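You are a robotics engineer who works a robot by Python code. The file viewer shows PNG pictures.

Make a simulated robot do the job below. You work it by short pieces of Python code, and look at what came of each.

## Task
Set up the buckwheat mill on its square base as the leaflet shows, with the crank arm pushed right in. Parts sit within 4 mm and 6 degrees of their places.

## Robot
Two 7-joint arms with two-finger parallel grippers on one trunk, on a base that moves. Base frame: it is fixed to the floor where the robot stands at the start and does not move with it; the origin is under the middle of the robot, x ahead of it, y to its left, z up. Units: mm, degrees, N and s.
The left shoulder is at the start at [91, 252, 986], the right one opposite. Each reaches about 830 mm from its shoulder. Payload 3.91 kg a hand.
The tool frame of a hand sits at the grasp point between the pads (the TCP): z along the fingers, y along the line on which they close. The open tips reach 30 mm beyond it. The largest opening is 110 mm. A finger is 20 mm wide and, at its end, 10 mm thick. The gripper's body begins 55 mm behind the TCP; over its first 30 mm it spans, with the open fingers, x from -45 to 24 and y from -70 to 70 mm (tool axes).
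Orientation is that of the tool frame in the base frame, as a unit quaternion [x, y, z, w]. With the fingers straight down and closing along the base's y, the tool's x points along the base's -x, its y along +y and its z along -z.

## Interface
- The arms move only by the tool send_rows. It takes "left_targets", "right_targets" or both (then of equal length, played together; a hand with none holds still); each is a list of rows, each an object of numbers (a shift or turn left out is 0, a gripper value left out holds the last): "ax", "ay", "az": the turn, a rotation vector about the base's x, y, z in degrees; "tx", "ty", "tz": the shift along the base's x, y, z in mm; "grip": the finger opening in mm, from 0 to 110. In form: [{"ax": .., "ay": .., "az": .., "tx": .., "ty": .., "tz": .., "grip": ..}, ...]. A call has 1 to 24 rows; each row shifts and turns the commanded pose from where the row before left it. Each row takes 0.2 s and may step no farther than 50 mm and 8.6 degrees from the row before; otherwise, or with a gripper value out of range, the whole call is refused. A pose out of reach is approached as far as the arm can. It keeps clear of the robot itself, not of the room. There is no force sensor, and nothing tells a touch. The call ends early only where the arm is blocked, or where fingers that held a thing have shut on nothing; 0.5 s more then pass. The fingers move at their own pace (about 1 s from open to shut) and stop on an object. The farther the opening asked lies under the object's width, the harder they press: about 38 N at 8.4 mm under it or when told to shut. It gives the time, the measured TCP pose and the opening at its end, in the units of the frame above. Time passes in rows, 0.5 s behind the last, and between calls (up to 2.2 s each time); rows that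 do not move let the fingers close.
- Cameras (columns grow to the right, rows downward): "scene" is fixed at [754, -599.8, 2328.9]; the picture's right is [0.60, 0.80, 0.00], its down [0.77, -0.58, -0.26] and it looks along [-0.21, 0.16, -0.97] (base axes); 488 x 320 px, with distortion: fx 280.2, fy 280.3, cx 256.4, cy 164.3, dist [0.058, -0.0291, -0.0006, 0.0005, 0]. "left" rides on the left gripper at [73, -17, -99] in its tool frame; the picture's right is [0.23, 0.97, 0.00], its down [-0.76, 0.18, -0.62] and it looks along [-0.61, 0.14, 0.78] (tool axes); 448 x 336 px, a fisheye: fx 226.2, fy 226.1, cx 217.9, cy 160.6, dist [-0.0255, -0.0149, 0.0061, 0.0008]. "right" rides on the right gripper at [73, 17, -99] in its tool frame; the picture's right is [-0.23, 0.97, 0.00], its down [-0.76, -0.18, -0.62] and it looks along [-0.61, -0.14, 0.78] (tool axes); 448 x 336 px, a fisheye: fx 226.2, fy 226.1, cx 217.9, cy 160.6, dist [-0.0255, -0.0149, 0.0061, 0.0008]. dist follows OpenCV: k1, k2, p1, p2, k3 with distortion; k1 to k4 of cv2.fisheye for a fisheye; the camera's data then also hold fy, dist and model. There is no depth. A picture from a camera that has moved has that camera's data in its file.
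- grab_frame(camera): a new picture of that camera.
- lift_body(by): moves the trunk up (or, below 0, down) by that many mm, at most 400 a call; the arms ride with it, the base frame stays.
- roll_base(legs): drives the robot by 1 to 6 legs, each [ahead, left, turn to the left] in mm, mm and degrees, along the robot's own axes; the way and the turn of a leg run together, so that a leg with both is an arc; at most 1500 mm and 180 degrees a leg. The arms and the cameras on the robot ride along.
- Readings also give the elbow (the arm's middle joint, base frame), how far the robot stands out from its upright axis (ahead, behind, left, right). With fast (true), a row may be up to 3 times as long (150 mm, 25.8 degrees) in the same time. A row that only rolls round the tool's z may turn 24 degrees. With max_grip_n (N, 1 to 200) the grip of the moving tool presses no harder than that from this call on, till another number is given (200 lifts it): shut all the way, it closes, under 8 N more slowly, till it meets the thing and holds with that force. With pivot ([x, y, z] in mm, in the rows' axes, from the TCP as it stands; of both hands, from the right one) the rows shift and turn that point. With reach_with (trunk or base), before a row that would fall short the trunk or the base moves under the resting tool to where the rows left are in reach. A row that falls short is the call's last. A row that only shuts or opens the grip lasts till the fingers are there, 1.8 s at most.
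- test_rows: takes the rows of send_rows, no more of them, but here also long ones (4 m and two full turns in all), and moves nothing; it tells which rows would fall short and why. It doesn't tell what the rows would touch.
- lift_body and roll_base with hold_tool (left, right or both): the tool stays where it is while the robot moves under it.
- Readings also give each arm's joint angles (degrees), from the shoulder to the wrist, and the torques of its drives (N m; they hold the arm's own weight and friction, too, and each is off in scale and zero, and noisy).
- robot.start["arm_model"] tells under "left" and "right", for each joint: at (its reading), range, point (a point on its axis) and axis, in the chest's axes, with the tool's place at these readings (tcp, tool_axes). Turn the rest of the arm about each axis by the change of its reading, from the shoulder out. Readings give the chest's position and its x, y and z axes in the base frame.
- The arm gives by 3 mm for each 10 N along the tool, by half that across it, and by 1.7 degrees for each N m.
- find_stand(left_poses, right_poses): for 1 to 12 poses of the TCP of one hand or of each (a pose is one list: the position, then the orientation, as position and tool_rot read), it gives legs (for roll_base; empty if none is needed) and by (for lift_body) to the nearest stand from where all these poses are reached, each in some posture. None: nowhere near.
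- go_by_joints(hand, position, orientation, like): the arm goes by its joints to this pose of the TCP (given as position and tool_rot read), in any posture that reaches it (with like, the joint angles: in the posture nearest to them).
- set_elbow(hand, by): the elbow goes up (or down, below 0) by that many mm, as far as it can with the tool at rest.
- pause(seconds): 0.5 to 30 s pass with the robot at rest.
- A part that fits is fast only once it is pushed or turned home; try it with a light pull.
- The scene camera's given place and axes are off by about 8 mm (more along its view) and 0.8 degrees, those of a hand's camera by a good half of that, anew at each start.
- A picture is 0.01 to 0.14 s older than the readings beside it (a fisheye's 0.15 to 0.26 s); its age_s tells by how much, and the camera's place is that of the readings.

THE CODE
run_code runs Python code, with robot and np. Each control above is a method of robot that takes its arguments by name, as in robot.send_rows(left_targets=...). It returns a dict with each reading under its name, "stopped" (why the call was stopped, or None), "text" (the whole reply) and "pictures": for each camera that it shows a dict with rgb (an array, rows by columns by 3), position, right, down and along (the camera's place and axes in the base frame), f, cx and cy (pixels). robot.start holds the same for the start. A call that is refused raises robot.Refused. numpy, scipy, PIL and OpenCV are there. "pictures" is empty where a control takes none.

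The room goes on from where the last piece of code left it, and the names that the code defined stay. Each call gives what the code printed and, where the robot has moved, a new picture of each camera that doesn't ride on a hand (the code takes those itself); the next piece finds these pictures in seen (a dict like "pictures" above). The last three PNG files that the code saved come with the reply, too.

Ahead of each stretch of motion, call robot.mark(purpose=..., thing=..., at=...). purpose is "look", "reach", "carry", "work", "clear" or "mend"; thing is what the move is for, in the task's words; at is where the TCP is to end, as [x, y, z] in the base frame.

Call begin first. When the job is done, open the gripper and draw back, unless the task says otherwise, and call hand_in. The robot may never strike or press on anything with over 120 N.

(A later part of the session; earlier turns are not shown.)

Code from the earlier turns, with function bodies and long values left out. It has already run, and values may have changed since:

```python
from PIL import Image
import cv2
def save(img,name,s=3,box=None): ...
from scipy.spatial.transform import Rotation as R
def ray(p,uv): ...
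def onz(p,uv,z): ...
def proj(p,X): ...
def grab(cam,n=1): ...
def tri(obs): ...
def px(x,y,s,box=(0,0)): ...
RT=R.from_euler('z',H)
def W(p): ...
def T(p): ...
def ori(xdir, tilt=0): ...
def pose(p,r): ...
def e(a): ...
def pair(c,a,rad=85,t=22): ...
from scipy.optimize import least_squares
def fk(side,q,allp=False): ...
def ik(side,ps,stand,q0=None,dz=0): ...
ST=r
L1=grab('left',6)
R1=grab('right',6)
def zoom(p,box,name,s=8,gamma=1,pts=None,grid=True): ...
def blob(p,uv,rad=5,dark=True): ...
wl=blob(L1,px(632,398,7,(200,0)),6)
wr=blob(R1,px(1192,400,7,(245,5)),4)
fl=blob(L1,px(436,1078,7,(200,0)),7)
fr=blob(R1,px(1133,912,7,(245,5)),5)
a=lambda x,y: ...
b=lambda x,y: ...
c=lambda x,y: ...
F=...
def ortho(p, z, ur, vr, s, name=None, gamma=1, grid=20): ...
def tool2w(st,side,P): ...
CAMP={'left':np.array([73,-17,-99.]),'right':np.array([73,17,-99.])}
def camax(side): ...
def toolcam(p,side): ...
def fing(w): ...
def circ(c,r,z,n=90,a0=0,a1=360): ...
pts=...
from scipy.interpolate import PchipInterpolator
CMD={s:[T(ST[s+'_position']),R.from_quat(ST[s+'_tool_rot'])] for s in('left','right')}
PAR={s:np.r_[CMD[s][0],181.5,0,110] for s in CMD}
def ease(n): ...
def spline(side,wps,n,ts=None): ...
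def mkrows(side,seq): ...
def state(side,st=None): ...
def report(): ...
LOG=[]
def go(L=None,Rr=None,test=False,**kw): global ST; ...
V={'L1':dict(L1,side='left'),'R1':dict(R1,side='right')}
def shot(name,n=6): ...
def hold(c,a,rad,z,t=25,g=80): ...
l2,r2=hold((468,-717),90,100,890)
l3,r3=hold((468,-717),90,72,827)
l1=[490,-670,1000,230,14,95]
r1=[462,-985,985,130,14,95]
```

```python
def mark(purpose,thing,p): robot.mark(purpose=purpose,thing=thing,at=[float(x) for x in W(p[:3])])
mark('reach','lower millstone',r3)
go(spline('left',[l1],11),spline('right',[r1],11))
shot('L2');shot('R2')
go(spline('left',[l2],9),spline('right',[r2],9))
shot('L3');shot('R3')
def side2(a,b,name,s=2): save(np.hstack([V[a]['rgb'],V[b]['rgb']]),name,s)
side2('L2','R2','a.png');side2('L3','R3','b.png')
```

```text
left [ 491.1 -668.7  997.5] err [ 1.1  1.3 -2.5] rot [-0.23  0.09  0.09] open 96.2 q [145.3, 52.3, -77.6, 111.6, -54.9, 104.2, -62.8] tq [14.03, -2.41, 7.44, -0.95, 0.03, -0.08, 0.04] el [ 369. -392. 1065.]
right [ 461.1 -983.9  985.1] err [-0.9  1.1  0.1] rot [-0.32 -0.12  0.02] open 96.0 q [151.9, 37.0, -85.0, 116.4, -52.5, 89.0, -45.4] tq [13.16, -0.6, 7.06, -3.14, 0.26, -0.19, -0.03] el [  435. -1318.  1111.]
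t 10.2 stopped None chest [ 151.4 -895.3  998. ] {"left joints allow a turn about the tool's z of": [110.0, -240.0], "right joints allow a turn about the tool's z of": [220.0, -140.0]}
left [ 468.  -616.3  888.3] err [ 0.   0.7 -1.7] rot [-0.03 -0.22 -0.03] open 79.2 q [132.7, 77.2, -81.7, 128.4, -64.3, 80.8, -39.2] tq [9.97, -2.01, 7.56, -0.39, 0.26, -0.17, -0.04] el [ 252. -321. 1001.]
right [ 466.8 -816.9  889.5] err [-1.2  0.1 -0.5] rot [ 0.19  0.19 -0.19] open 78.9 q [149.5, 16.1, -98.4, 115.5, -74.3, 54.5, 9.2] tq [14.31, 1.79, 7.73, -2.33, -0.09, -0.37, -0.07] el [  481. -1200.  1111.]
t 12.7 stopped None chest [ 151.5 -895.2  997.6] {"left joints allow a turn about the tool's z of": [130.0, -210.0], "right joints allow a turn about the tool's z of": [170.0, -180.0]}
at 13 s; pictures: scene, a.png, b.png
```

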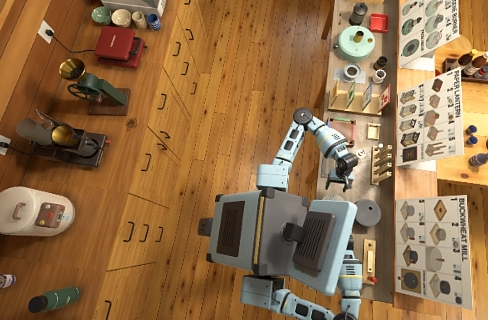

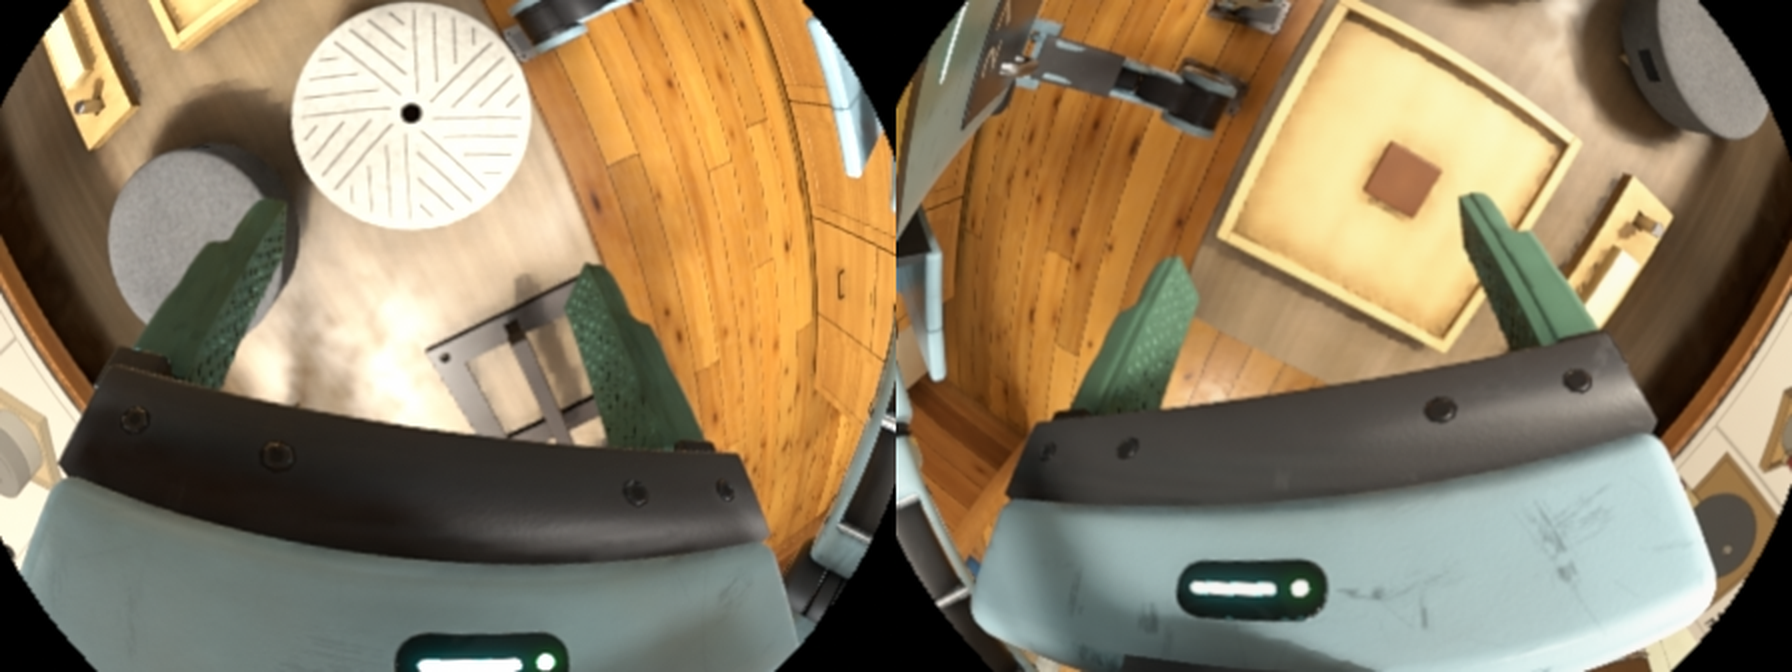

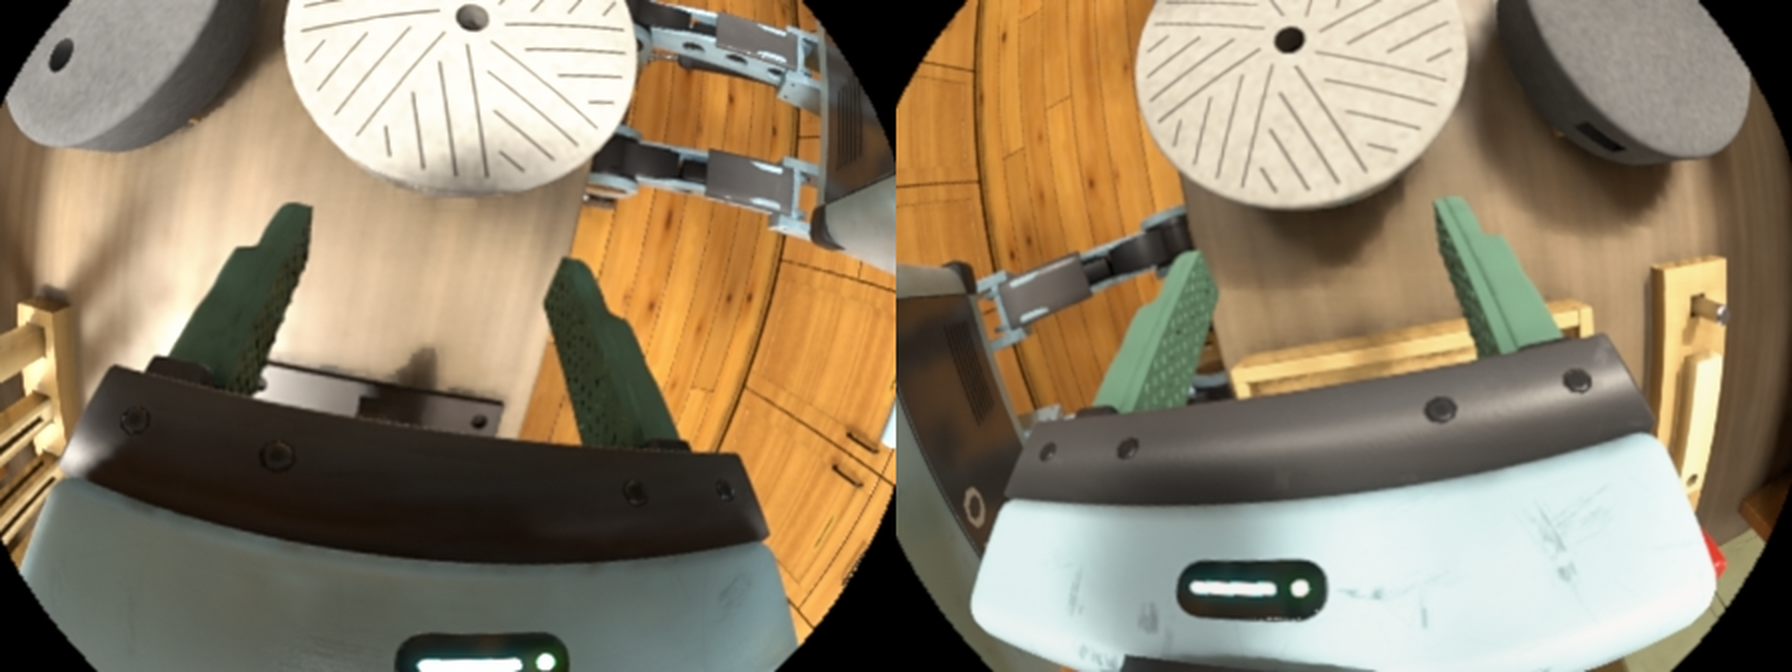

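```python
from scipy import ndimage as ndi
def gmask(p):
    if 'mask' in p: return p['mask']
    a=p['rgb']; g=(a[...,1]>a[...,0]*1.08+1)&(a[...,1]>a[...,2]*1.05)
    m=ndi.binary_dilation(ndi.binary_closing(ndi.binary_opening(g),iterations=2),iterations=5).astype(np.uint8)
    poly={'left':[(25,235),(50,176),(130,196),(200,210),(290,219),(375,220),(395,270),(410,336),(0,336)],'right':[(50,250),(68,205),(150,196),(250,184),(357,161),(385,210),(415,300),(415,336),(30,336)]}[p['side']]
    cv2.fillPoly(m,[np.array(poly,np.int32)],1)
    yy,xx=np.mgrid[:336,:448]; m[np.hypot(xx-217.9,yy-160.6)>232]=1; m[:3]=1;m[-3:]=1;m[:,:3]=1;m[:,-3:]=1
    p['mask']=m>0; return p['mask']
G=dict(wu=468.3,wv=-717,wz=829,wR=71.5,wr=6.5,wb=776,phi=19,d0=4.5,dd=11.5,gu=647,gv=-718,gz=827,gR=71.5,gb=775,fa=56,fd=30,fr=9,
       bu=490.3,bv=-962,bz=800,bh=18.7,byaw=0,rh=97,ri=89,rz=797,tu=383,tz=757,tyaw=0,tv=-1140)
for s in 'lr':
    for i in range(6): G[f'c{s}{i}']=0.
def cam(name,g=None):
    g=g or G; p=V[name]; s=p['side'][0]; M=np.array([p['right'],p['down'],p['along']])
    c=np.array([g[f'c{s}{i}'] for i in range(6)]); n=np.array([g.get(f'n{name}_{i}',0.) for i in range(6)])
    q=dict(p); q['position']=p['position']+M.T@(c[:3]+n[:3])
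    q['right'],q['down'],q['along']=R.from_rotvec(c[3:]+n[3:],degrees=True).as_matrix().T@M; return q
def tcam(side):
    p=V[side[0].upper()+'1']; M=camax(side); c=np.array([G[f'c{side[0]}{i}'] for i in range(6)])
    q=dict(p); q['position']=CAMP[side]+M.T@c[:3]; q['right'],q['down'],q['along']=R.from_rotvec(c[3:],degrees=True).as_matrix().T@M; return q
def seg(a,b,n=12,m=.08):
    a=np.array(a,float);b=np.array(b,float); t=np.linspace(m,1-m,n)[:,None]; return a+(b-a)*t,np.tile((b-a)/np.linalg.norm(b-a),(n,1))
def arc(u,v,z,r,n=60,a0=0,a1=360):
    a=np.radians(np.linspace(a0,a1,n,endpoint=False)); return circ((u,v),r,z,n,a0,a1),np.stack([-np.sin(a),np.cos(a),0*a],1)
def cat(l): return np.vstack([x[0] for x in l]),np.vstack([x[1] for x in l])
def sq(g,h,z,sides,n):
    c=np.array([g['bu'],g['bv'],g[z]]); az=dict(F=0,L=90,N=180,R=270)
    return cat([seg(c+g[h]*(e(az[s]+g['byaw'])-e(az[s]+90+g['byaw'])),c+g[h]*(e(az[s]+g['byaw'])+e(az[s]+90+g['byaw'])),n,.12) for s in sides])
def furrows(c,phi,g):
    l=[]
    for k in range(8):
        for j,(s0,s1) in enumerate([(18,62),(25,60),(37,56)]):
            o=c+(g['d0']+j*g['dd'])*e(phi+45*k-90); l.append(seg(o+s0*e(phi+45*k),o+s1*e(phi+45*k),4-j,.05))
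    return cat(l)
CUR=dict(wtop=lambda g:arc(g['wu'],g['wv'],g['wz'],g['wR']),whole=lambda g:arc(g['wu'],g['wv'],g['wz'],g['wr'],12),
 fur=lambda g:furrows(np.array([g['wu'],g['wv'],g['wz']]),g['phi'],g),
 gtop=lambda g:arc(g['gu'],g['gv'],g['gz'],g['gR']),feed=lambda g:arc(g['gu']+g['fd']*e(g['fa'])[0],g['gv']+g['fd']*e(g['fa'])[1],g['gz'],g['fr'],12))
def curve(k,g):
    if isinstance(k,str): return CUR[k](g)
    return k(g)
boss=lambda s:(lambda g:sq(g,'bh','bz',s,7)); rimo=lambda s:(lambda g:sq(g,'rh','rz',s,14)); rimi=lambda s:(lambda g:sq(g,'ri','rz',s,14))
garc=lambda z,a0,a1:(lambda g:arc(g['gu'],g['gv'],g[z],g['gR'],int((a1-a0)/6),a0,a1)); warc=lambda z,a0,a1:(lambda g:arc(g['wu'],g['wv'],g[z],g['wR'],int((a1-a0)/6),a0,a1))
tedge=lambda v0,v1:(lambda g:seg((g['tu']-np.radians(g['tyaw'])*(v0+800),v0,g['tz']),(g['tu']-np.radians(g['tyaw'])*(v1+800),v1,g['tz']),14))
def measure(name,k,rng,ridge=False,thr=2.5):
    p=cam(name); X,Tn=curve(k,G); uv=proj(p,W(X)); t=proj(p,W(X+.5*Tn))-uv; t/=np.linalg.norm(t,axis=1,keepdims=True); n=np.stack([-t[:,1],t[:,0]],1)
    m=gmask(V[name]); ss=np.arange(-rng-2,rng+2.01,.1); idx=[];pts=[]
    for i in range(len(X)):
        x,y=np.round(uv[i]).astype(int)
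        if not(0<=x<448 and 0<=y<336) or m[y,x]: continue
        pr=0
        for o in(-1,0,1):
            q=uv[i]+o*t[i]+ss[:,None]*n[i]
            pr=pr+np.stack([ndi.map_coordinates(p['rgb'][...,c],[q[:,1],q[:,0]],order=1,mode='nearest') for c in range(3)],1)/3
        if ridge: s=ndi.gaussian_filter1d(pr.mean(1),7,order=2,mode='nearest',truncate=6)*100
        else: s=np.linalg.norm(ndi.gaussian_filter1d(pr,6,axis=0,order=1,mode='nearest'),axis=1)*10/1.73
        j=20+np.argmax(s[20:-20])
        if j in(20,len(ss)-21) or s[j]<thr: continue
        idx.append(i);pts.append(uv[i]+ss[j]*n[i])
    return (name,k,np.array(idx,int),np.array(pts).reshape(-1,2),n[idx])
def solve(M,PT,free,prior={},verbose=True,sig=.5):
    keys=list(free); names=sorted({m[0] for m in M}|{m[0] for m in PT})
    def f(x):
        g=dict(G);g.update(zip(keys,x)); C={n:cam(n,g) for n in names}; r=[]
        for name,k,idx,pts,n in M:
            if len(idx): d=((proj(C[name],W(curve(k,g)[0][idx]))-pts)*n).sum(1)/sig; r.append(np.sign(d)*np.sqrt(np.log1p(d*d)))
        for name,fn,uv in PT: r.append((proj(C[name],W(fn(g)))[0]-uv)/.7)
        pr=[]
        for k in keys:
            if k in prior: pr.append((g[k]-prior[k][0])/prior[k][1])
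            elif k[:2] in('cl','cr') and len(k)==3 and k[2].isdigit(): pr.append(g[k]/(3 if int(k[2])<3 else .35))
            elif k[0]=='n' and '_' in k: pr.append(g[k]/(.5 if int(k[-1])<3 else .06))
        return np.r_[np.concatenate(r),pr]
    s=least_squares(f,[G.get(k,0.) for k in keys],x_scale='jac',diff_step=None,max_nfev=15); G.update(zip(keys,map(float,s.x)))
    sd=np.sqrt(np.diag(np.linalg.pinv(s.jac.T@s.jac)))
    if verbose: print('cost',round(s.cost,1),len(s.fun),' '.join(f'{k}={G[k]:.2f}({d:.2f})' for k,d in zip(keys,sd) if not(k[0]=='n' and '_' in k)))
CK=[f'c{s}{i}' for s in 'lr' for i in range(6)]; NK=lambda ns:[f'n{n}_{i}' for n in ns for i in range(6)]
wc=lambda g:(g['wu'],g['wv'],g['wz']); fc=lambda g:np.array([g['gu'],g['gv'],g['gz']])+g['fd']*e(g['fa'])
cor=lambda h,z,a:(lambda g:np.array([g['bu'],g['bv'],g[z]])+g[h]*2**.5*e(a+g['byaw']))
PT=[('L1',wc,wl),('R1',wc,wr),('L2',wc,blob(V['L2'],px(411,113,2),8)),('L3',wc,px(472,17,2)),('R3',wc,blob(V['R3'],px(1289-896,40,2),10)),
 ('L1',fc,fl),('R1',fc,fr),('L3',fc,px(61,55,2)),
 ('L1',cor('rh','rz',-45),F['rimFR'][0][1]),('R1',cor('rh','rz',-45),F['rimFR'][1][1]),('L1',cor('rh','rz',45),F['rimFL'][0][1]),('R1',cor('rh','rz',45),F['rimFL'][1][1]),
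 ('R2',cor('rh','rz',45),px(1581-896,143,2)),('R2',cor('rh','rz',-45),px(1445-896,352,2)),('R2',cor('rh','rz',-135),px(1216-896,236,2)),('R3',cor('rh','rz',45),px(1592-896,306,2))]
solve([],PT,CK+NK(V)+['wu','wv','wz','gu','gv','gz','bu','bv','rz','rh','byaw'])
def overlay(name,ks,box=(0,0,448,260),s=3,fn='a.png',gamma=1):
    p=cam(name); zoom(p,box,fn,s,gamma,proj(p,W(np.vstack([curve(k,G)[0] for k in ks]))))
overlay('L3',['wtop','fur','whole','gtop','feed',tedge(-900,-400)])
overlay('R2',['gtop',rimo('FLNR'),rimi('FLNR'),boss('FLNR'),tedge(-1140,-800)],fn='b.png')
overlay('R3',['wtop','fur','whole','gtop',rimo('FLNR'),tedge(-1140,-700)],fn='c.png')
```

```text
cost 9.6 80 cl0=1.04(1.67) cl1=0.58(1.74) cl2=4.39(2.08) cl3=-0.24(0.26) cl4=0.06(0.24) cl5=0.37(0.25) cr0=2.97(1.73) cr1=2.86(1.55) cr2=-3.49(2.07) cr3=0.03(0.27) cr4=0.30(0.24) cr5=0.42(0.22) wu=470.02(1.04) wv=-719.44(0.91) wz=845.91(2.25) gu=640.76(2.30) gv=-721.90(1.39) gz=840.35(2.75) bu=492.96(1.14) bv=-954.78(1.08) rz=802.07(2.70) rh=95.57(0.60) byaw=-0.88(0.30)
at 13 s; pictures: a.png, b.png, c.png
```

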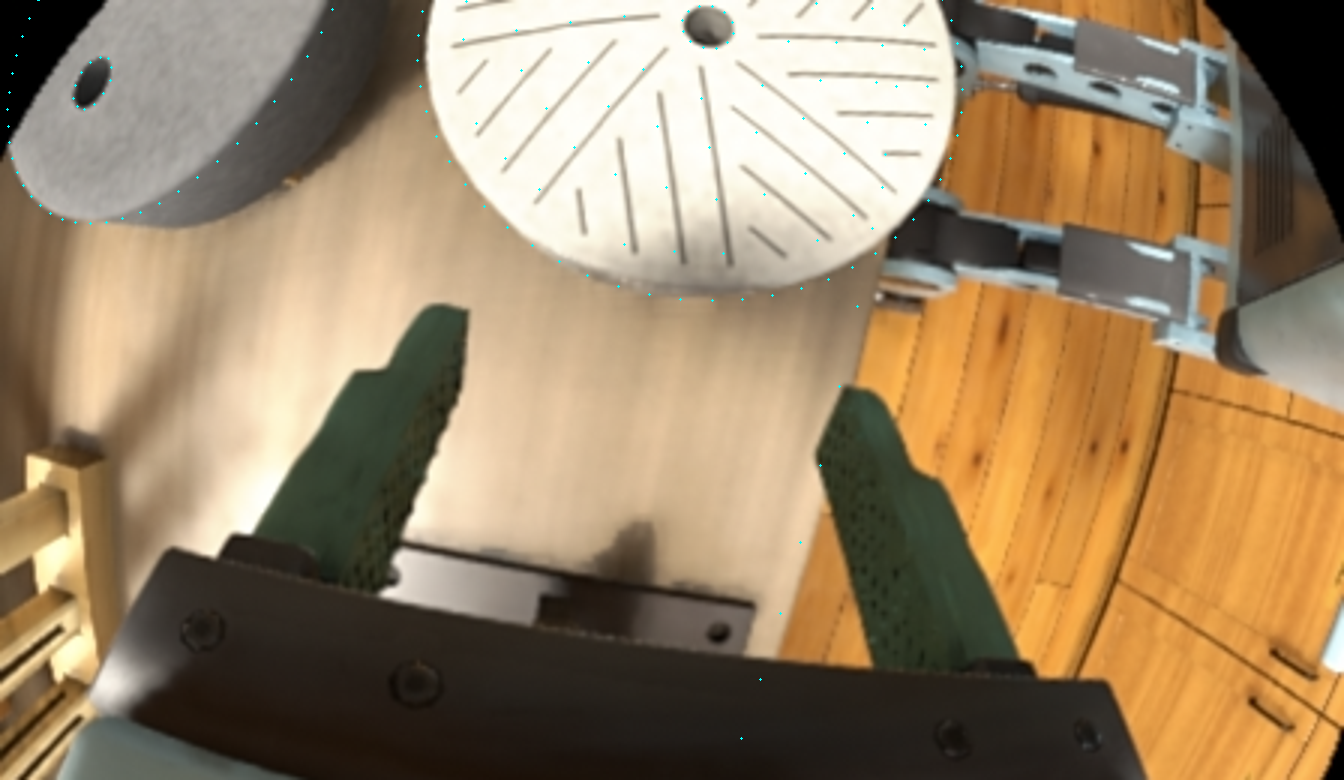

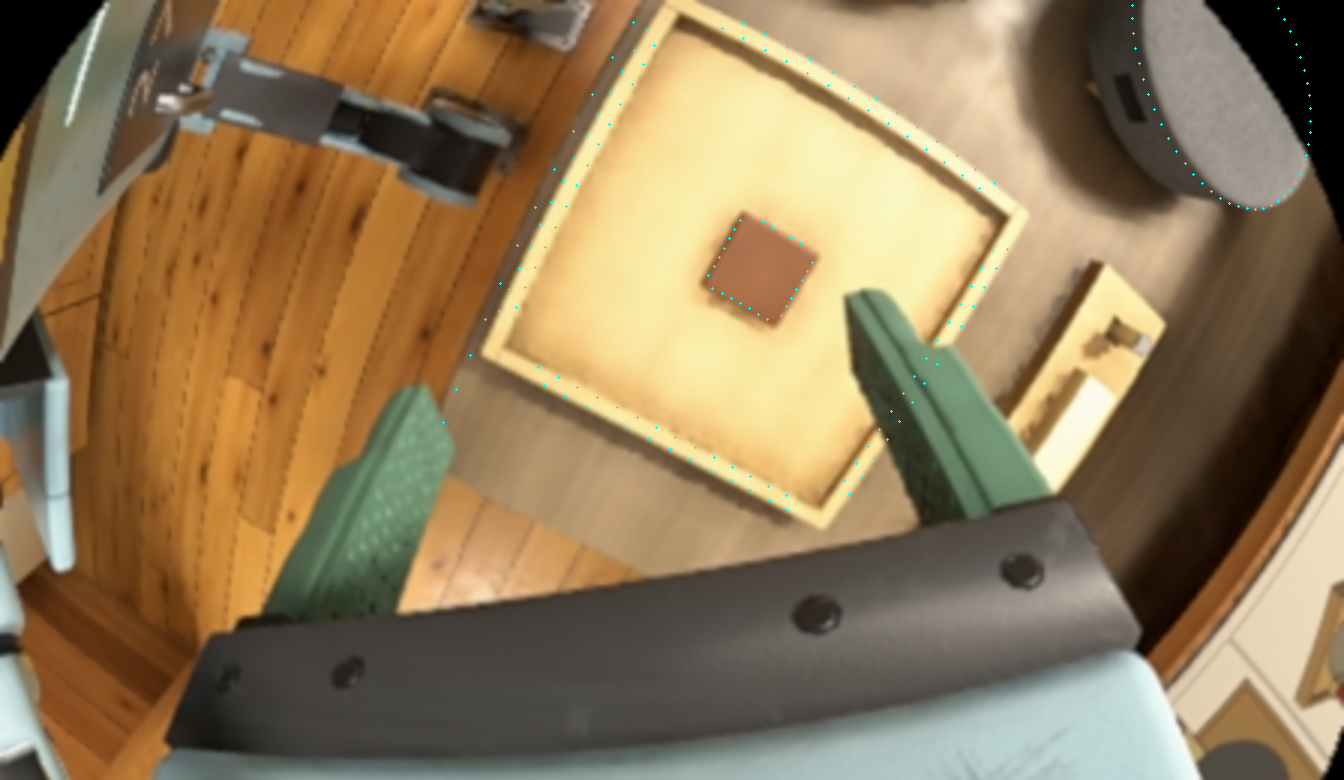

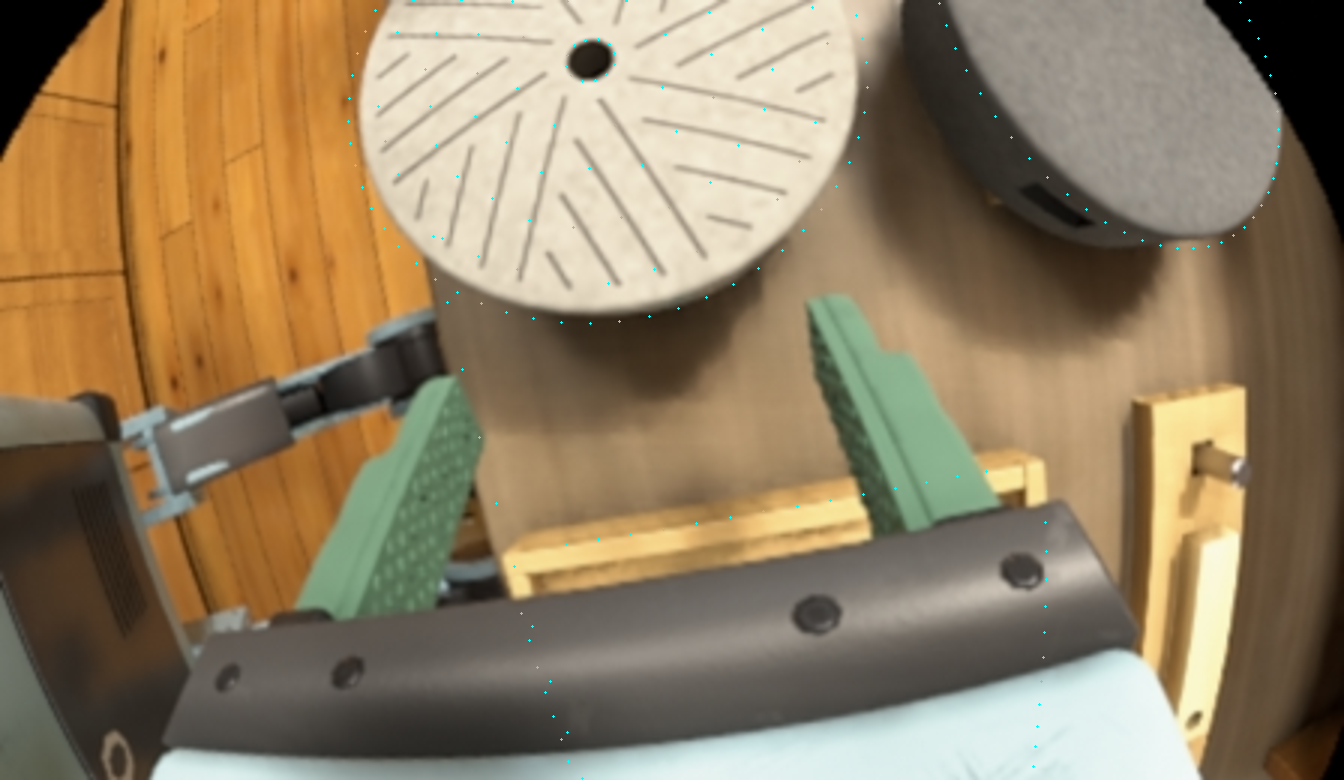

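```python
G.update(wR=69,gR=69,wr=6.3,fr=8.5,bh=19,ri=87.5,tz=772,tu=385,bz=806,d0=-4.2,dd=-10.8,wb=793,gb=790)
ortho(cam('L2'),G['wz'],(390,550),(-800,-640),5,'a.png',2)
SP=[('L1','wtop'),('R1','wtop'),('L2','wtop'),('L3',warc('wz',150,220)),('L3',warc('wz',-30,50)),('R3','wtop'),('L2','whole'),('L3','whole'),('R3','whole'),
 ('L1','gtop'),('R1','gtop'),('L2',garc('gz',-90,120)),('R2','gtop'),('L3','gtop'),('R3','gtop'),('L1','feed'),('L3','feed'),
 ('L1',boss('FR')),('R1',boss('FLNR')),('R2',boss('FR')),('L1',rimo('FR')),('R1',rimo('FL')),('R2',rimo('FLNR')),('R2',rimi('FL')),('L1',rimi('FL')),('R1',rimi('FL')),
 ('R1',tedge(-1130,-700)),('R2',tedge(-1120,-860)),('L3',tedge(-660,-520)),('L2',tedge(-760,-560)),('L1',tedge(-640,-450)),('R3',tedge(-850,-780))]
FR=['wu','wv','wz','wR','wr','gu','gv','gz','gR','fa','fd','fr','bu','bv','bz','bh','rz','rh','ri','byaw','tu','tz','tyaw']
for rng in(4,3,1.5):
    M=[measure(n,k,rng) for n,k in SP]; solve(M,PT[:8],CK+NK(V)+FR)
overlay('L3',['wtop','fur','whole','gtop','feed',tedge(-900,-400),garc('gb',90,230)],fn='b.png')
overlay('R2',['gtop',rimo('FLNR'),rimi('FLNR'),boss('FLNR'),tedge(-1140,-800),garc('gb',160,300)],fn='c.png')
```

```text
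cost 186.8 803 cl0=0.19(0.74) cl1=-0.45(1.00) cl2=4.36(1.69) cl3=-0.48(0.12) cl4=-0.10(0.11) cl5=0.39(0.15) cr0=6.59(0.84) cr1=3.60(0.82) cr2=-4.59(1.71) cr3=-0.21(0.14) cr4=-0.16(0.10) cr5=0.16(0.14) wu=471.67(0.56) wv=-719.73(0.56) wz=843.40(1.65) wR=69.62(0.20) wr=5.93(0.11) gu=643.05(0.78) gv=-721.21(0.63) gz=841.52(1.76) gR=69.61(0.21) fa=57.74(0.79) fd=28.52(0.29) fr=8.39(0.22) bu=493.47(0.71) bv=-956.30(0.53) bz=799.78(1.69) bh=20.98(0.19) rz=805.08(1.67) rh=95.11(0.34) ri=87.44(0.31) byaw=-0.78(0.18) tu=385.57(0.67) tz=776.41(2.12) tyaw=-0.84(0.15)
cost 127.6 804 cl0=-0.01(0.74) cl1=-0.44(1.00) cl2=4.16(1.68) cl3=-0.50(0.12) cl4=-0.11(0.11) cl5=0.44(0.15) cr0=6.80(0.83) cr1=3.67(0.81) cr2=-4.77(1.71) cr3=-0.21(0.14) cr4=-0.20(0.10) cr5=0.17(0.14) wu=471.78(0.55) wv=-719.80(0.56) wz=843.56(1.63) wR=69.64(0.20) wr=5.98(0.10) gu=643.21(0.77) gv=-721.32(0.62) gz=841.66(1.75) gR=69.68(0.20) fa=57.65(0.81) fd=28.50(0.31) fr=8.39(0.24) bu=493.57(0.70) bv=-956.23(0.53) bz=799.59(1.68) bh=20.97(0.19) rz=805.59(1.66) rh=95.11(0.32) ri=87.22(0.31) byaw=-0.81(0.18) tu=385.76(0.67) tz=776.74(2.11) tyaw=-0.87(0.14)
cost 89.8 808 cl0=0.04(0.73) cl1=-0.36(1.00) cl2=4.18(1.68) cl3=-0.48(0.12) cl4=-0.10(0.11) cl5=0.43(0.15) cr0=6.73(0.83) cr1=3.58(0.81) cr2=-4.79(1.70) cr3=-0.22(0.14) cr4=-0.19(0.10) cr5=0.17(0.14) wu=471.75(0.55) wv=-719.71(0.56) wz=843.40(1.63) wR=69.68(0.20) wr=5.91(0.11) gu=643.18(0.76) gv=-721.27(0.62) gz=841.65(1.74) gR=69.66(0.20) fa=57.68(0.81) fd=28.51(0.30) fr=8.39(0.24) bu=493.60(0.69) bv=-956.19(0.52) bz=799.35(1.68) bh=20.97(0.19) rz=805.54(1.63) rh=95.15(0.32) ri=87.21(0.29) byaw=-0.79(0.17) tu=385.65(0.67) tz=776.58(2.11) tyaw=-0.86(0.14)
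at 13 s; pictures: a.png, b.png, c.png
```

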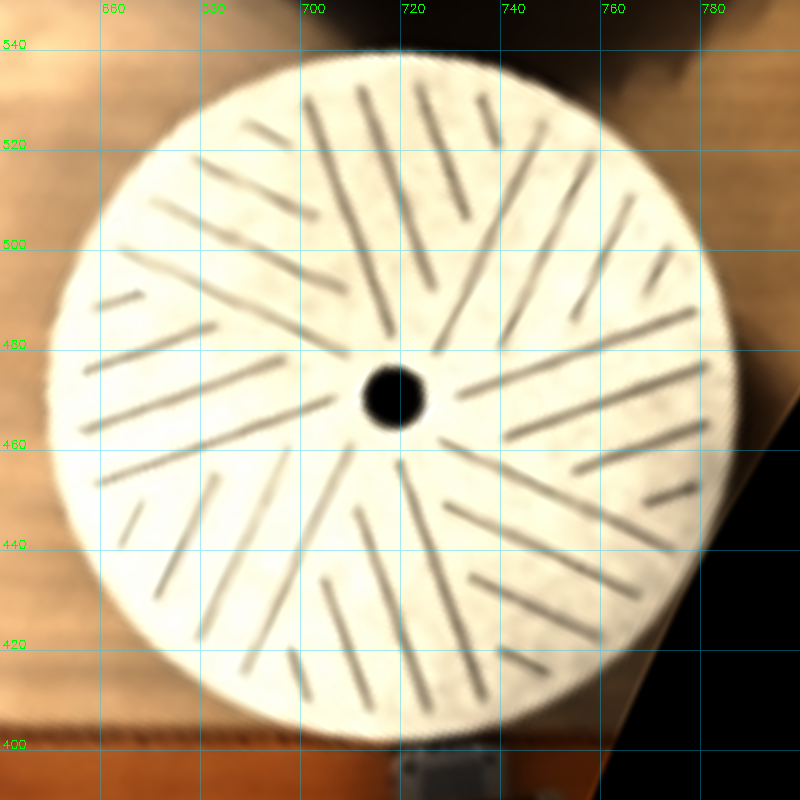

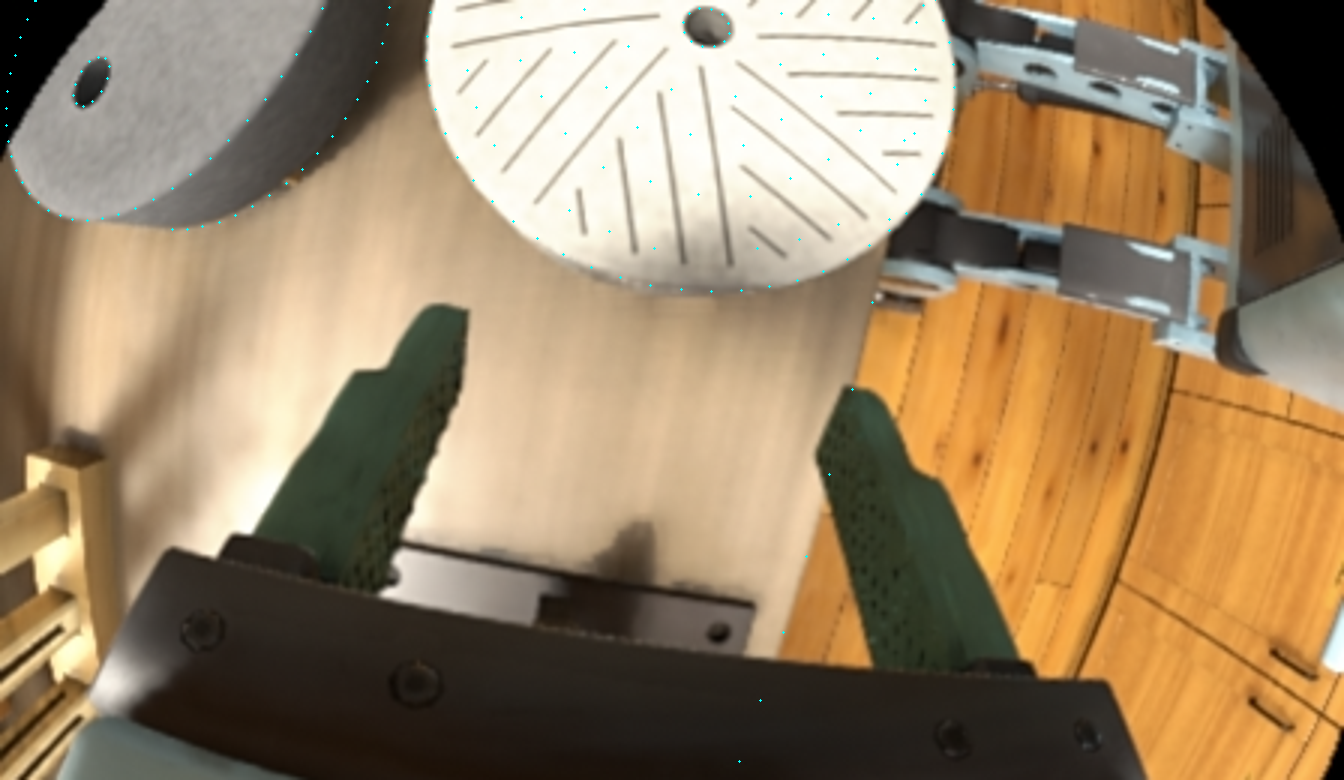

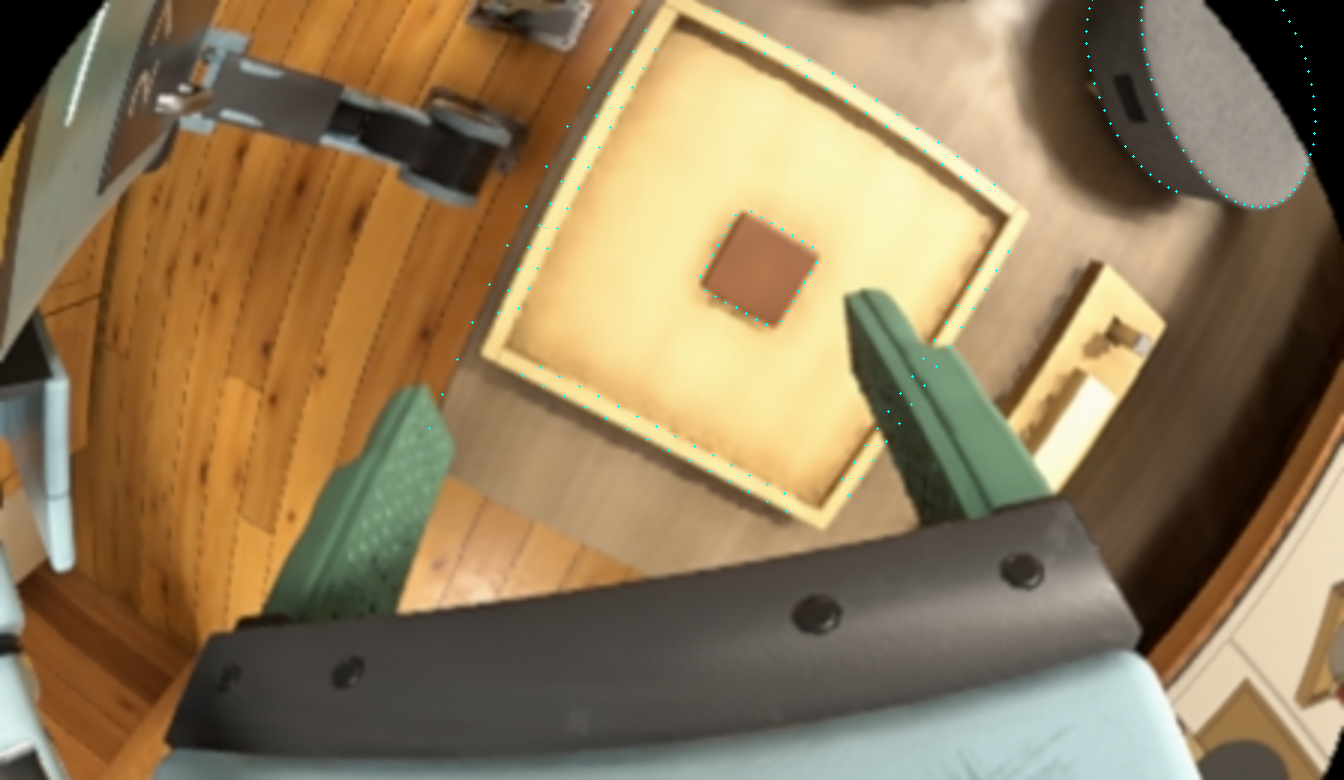

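```python
G.update(d0=3.8,dd=10.8,phi=19.4,ftz=30,fw=9,fy=0,bf=790,bc=0)
def toolpose(name,g):
    p=V[name]; M=np.array([p['right'],p['down'],p['along']]); n=np.array([g.get(f'n{name}_{i}',0.) for i in range(6)])
    pos=p['position']+M.T@n[:3]; M=R.from_rotvec(n[3:],degrees=True).as_matrix().T@M
    Rt=M.T@camax(p['side']); return T(pos-Rt@CAMP[p['side']]),RT.inv().as_matrix()@Rt
def tip(name,sx,sy,w=110):
    def fn(g):
        o,Rt=toolpose(name,g); return o+Rt@np.array([sx*g['fw'],sy*(w/2+g['fy']),g['ftz']])
    return fn
z4=lambda x,y:px(x,y,4,(40,80))
PF=[('L1',tip('L1',1,-1),z4(371,77)),('L1',tip('L1',-1,-1),z4(369,183)),('L1',tip('L1',1,1),z4(1050,214)),('L1',tip('L1',-1,1),z4(1006,297)),
    ('R1',tip('R1',1,-1),z4(373,202)),('R1',tip('R1',-1,-1),z4(413,280)),('R1',tip('R1',1,1),z4(1008,68)),('R1',tip('R1',-1,1),z4(1014,168))]
SP2=SP+[('R1',warc('wb',-170,-50)),('R1',garc('gb',-200,-70)),('L3',garc('gb',110,200)),('R2',garc('gb',-170,-70)),('L1',garc('gb',-200,-100))]
FR2=FR+['phi','d0','dd','ftz','fw','fy','wb','gb']; PR=dict(ftz=(30,1),fy=(0,.7),fw=(9.5,1))
for rng in(3,1.5):
    M=[measure(n,k,rng,thr=1.5) for n,k in SP2]+[measure(n,'fur',rng,True) for n in('L1','L2','L3','R3')]; solve(M,PT[:8]+PF,CK+NK(V)+FR2,PR)
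M0=M
for n,fn,uv in PF: print((proj(cam(n),W(fn(G)))[0]-uv).round(1),end=' ')
for n in V: print(n,toolpose(n,G)[0].round(1),np.round([G[k] for k in NK([n])],2))
overlay('R1',['wtop','gtop',warc('wb',-200,-30),garc('gb',-220,-50),rimo('FLNR'),boss('FLNR'),lambda g:sq(g,'bh','bf','NR',7),lambda g:sq(g,'ri','bf','FL',14),lambda g:sq(g,'rh','tz','NR',14)],(245,5,448,165),7,'a.png',1)
zoom(V['R2'],(220,55,290,125),'b.png',12,1.3)
```

```text
cost 178.7 1126 cl0=0.19(0.35) cl1=-0.69(0.53) cl2=4.10(1.06) cl3=-0.49(0.10) cl4=-0.11(0.09) cl5=0.53(0.10) cr0=5.17(0.37) cr1=3.85(0.54) cr2=-4.74(1.09) cr3=-0.10(0.12) cr4=-0.14(0.09) cr5=0.17(0.09) wu=470.87(0.33) wv=-720.02(0.33) wz=843.93(1.10) wR=69.55(0.16) wr=6.01(0.09) gu=642.25(0.56) gv=-721.60(0.44) gz=841.89(1.20) gR=69.61(0.17) fa=57.82(0.80) fd=28.47(0.30) fr=8.46(0.24) bu=492.74(0.47) bv=-956.35(0.43) bz=799.08(1.32) bh=21.02(0.19) rz=805.30(1.27) rh=95.25(0.29) ri=87.29(0.28) byaw=-0.80(0.14) tu=384.89(0.48) tz=776.48(1.70) tyaw=-0.90(0.11) phi=19.41(0.20) d0=3.88(0.13) dd=11.11(0.06) ftz=28.41(0.69) fw=9.41(0.20) fy=1.02(0.36) wb=792.50(1.28) gb=791.11(1.30)
cost 144.3 1140 cl0=0.18(0.35) cl1=-0.72(0.53) cl2=4.02(1.05) cl3=-0.51(0.10) cl4=-0.10(0.09) cl5=0.53(0.10) cr0=5.15(0.36) cr1=3.85(0.54) cr2=-4.77(1.08) cr3=-0.11(0.12) cr4=-0.14(0.09) cr5=0.17(0.09) wu=470.87(0.33) wv=-720.02(0.33) wz=843.96(1.10) wR=69.56(0.16) wr=6.02(0.09) gu=642.24(0.55) gv=-721.62(0.44) gz=842.01(1.19) gR=69.62(0.17) fa=58.02(0.81) fd=28.52(0.29) fr=8.44(0.24) bu=492.82(0.46) bv=-956.29(0.42) bz=799.08(1.32) bh=20.99(0.19) rz=805.36(1.23) rh=95.23(0.28) ri=87.24(0.26) byaw=-0.79(0.13) tu=384.88(0.47) tz=776.51(1.74) tyaw=-0.91(0.11) phi=19.40(0.20) d0=3.87(0.13) dd=11.11(0.06) ftz=28.41(0.69) fw=9.42(0.20) fy=1.04(0.36) wb=792.72(1.27) gb=791.44(1.28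)
[0.1 0.5] [-0.1 -0.3] [-0.4 -0.6] [0.  0.2] [-0.4  0.2] [-0.3  1.1] [-0.8 -0.6] [-0.5 -1.1] L1 [ 502.8 -824.6 1080.1] [ 0.01  0.27  0.01 -0.05  0.05 -0.05]
R1 [  442.5 -1126.8  1081.9] [ 0.38  0.11 -0.38  0.03  0.01  0.11]
L2 [ 491.  -669.1  998.1] [ 0.29 -0.69 -0.71  0.08 -0.01  0.07]
R2 [ 461.9 -985.4  984.4] [ 0.32 -0.26 -0.36 -0.01  0.07 -0.09]
L3 [ 467.8 -616.9  888.2] [ 0.04  0.56  0.67 -0.05 -0.03  0.01]
R3 [ 467.  -817.   890.1] [ 0.87  0.64  0.68 -0.04 -0.03  0.03]
at 13 s; pictures: a.png, b.png
```

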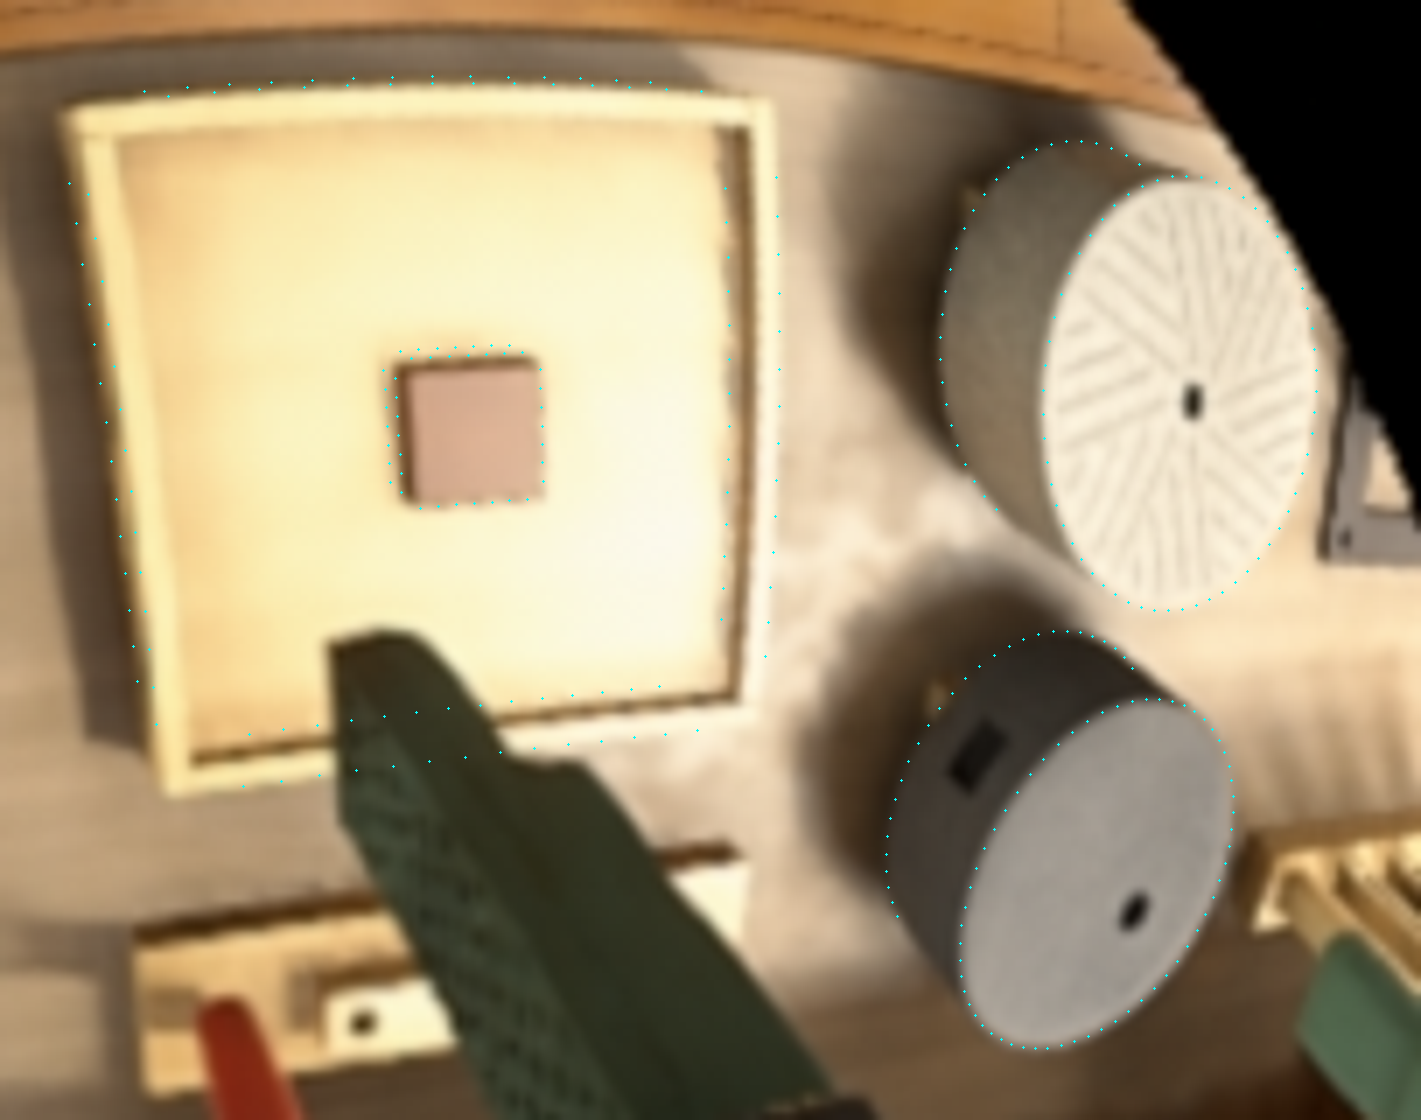

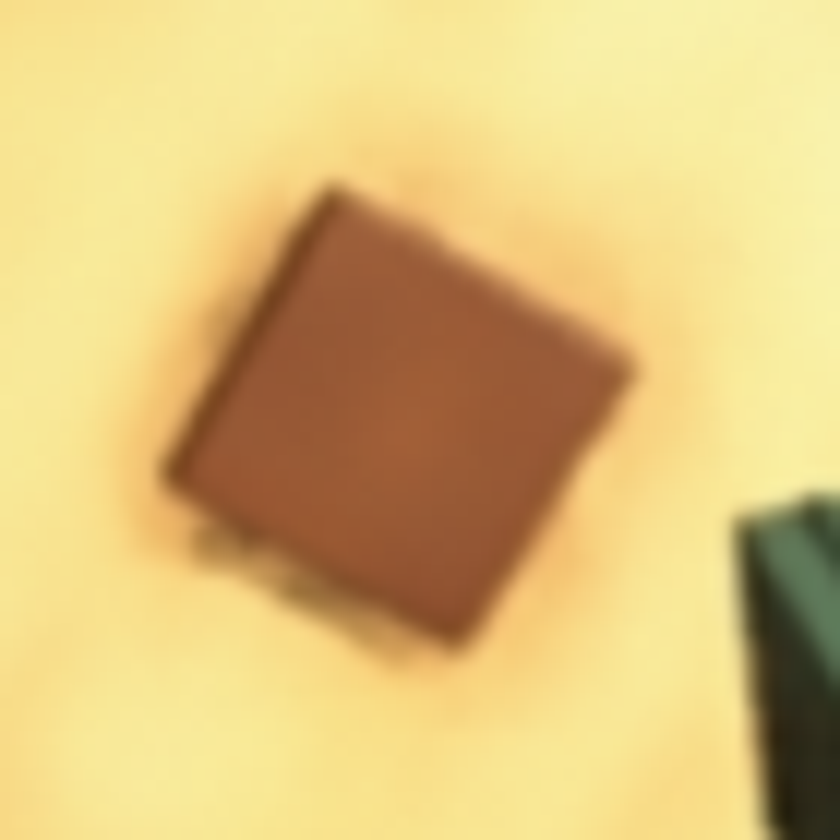

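```python
def rebase(side,d):
    CMD[side][0]=CMD[side][0]+np.array(d); PAR[side][:3]+=np.array(d)
rebase('left',(.2,.5,-1.6));rebase('right',(-.7,0,-.3))
wc0=(470.9,-720.0)
la,ra=hold(wc0,90,92,848); lb,rb=hold(wc0,90,82,843); lc,rc=hold(wc0,90,72,842)
go(spline('left',[la,lb,lc],12,[.35,.6,1]),spline('right',[ra,rb,rc],12,[.35,.6,1]))
shot('L4');shot('R4');side2('L4','R4','a.png')
```

```text
left [ 471.1 -643.1  842.2] err [0.2 4.9 0.2] rot [ 0.92 -0.07  0.02] open 79.3 q [131.3, 73.7, -88.6, 130.8, -71.2, 73.8, -36.0] tq [10.97, -6.22, 8.4, 2.34, 1.52, -3.08, 0.23] el [ 275. -330.  993.]
right [ 471.4 -796.7  844.3] err [ 0.5 -4.7  2.3] rot [-0.9   0.29  0.18] open 79.3 q [146.1, 11.3, -102.5, 112.7, -79.4, 51.4, 10.8] tq [14.21, -3.08, 11.13, -4.44, -0.6, -3.26, 0.05] el [  489. -1173.  1088.]
t 15.2 stopped None chest [ 150.4 -895.6  994.5] {"left joints allow a turn about the tool's z of": [130.0, -210.0], "right joints allow a turn about the tool's z of": [180.0, -180.0]}
at 15 s; pictures: scene, a.png
```

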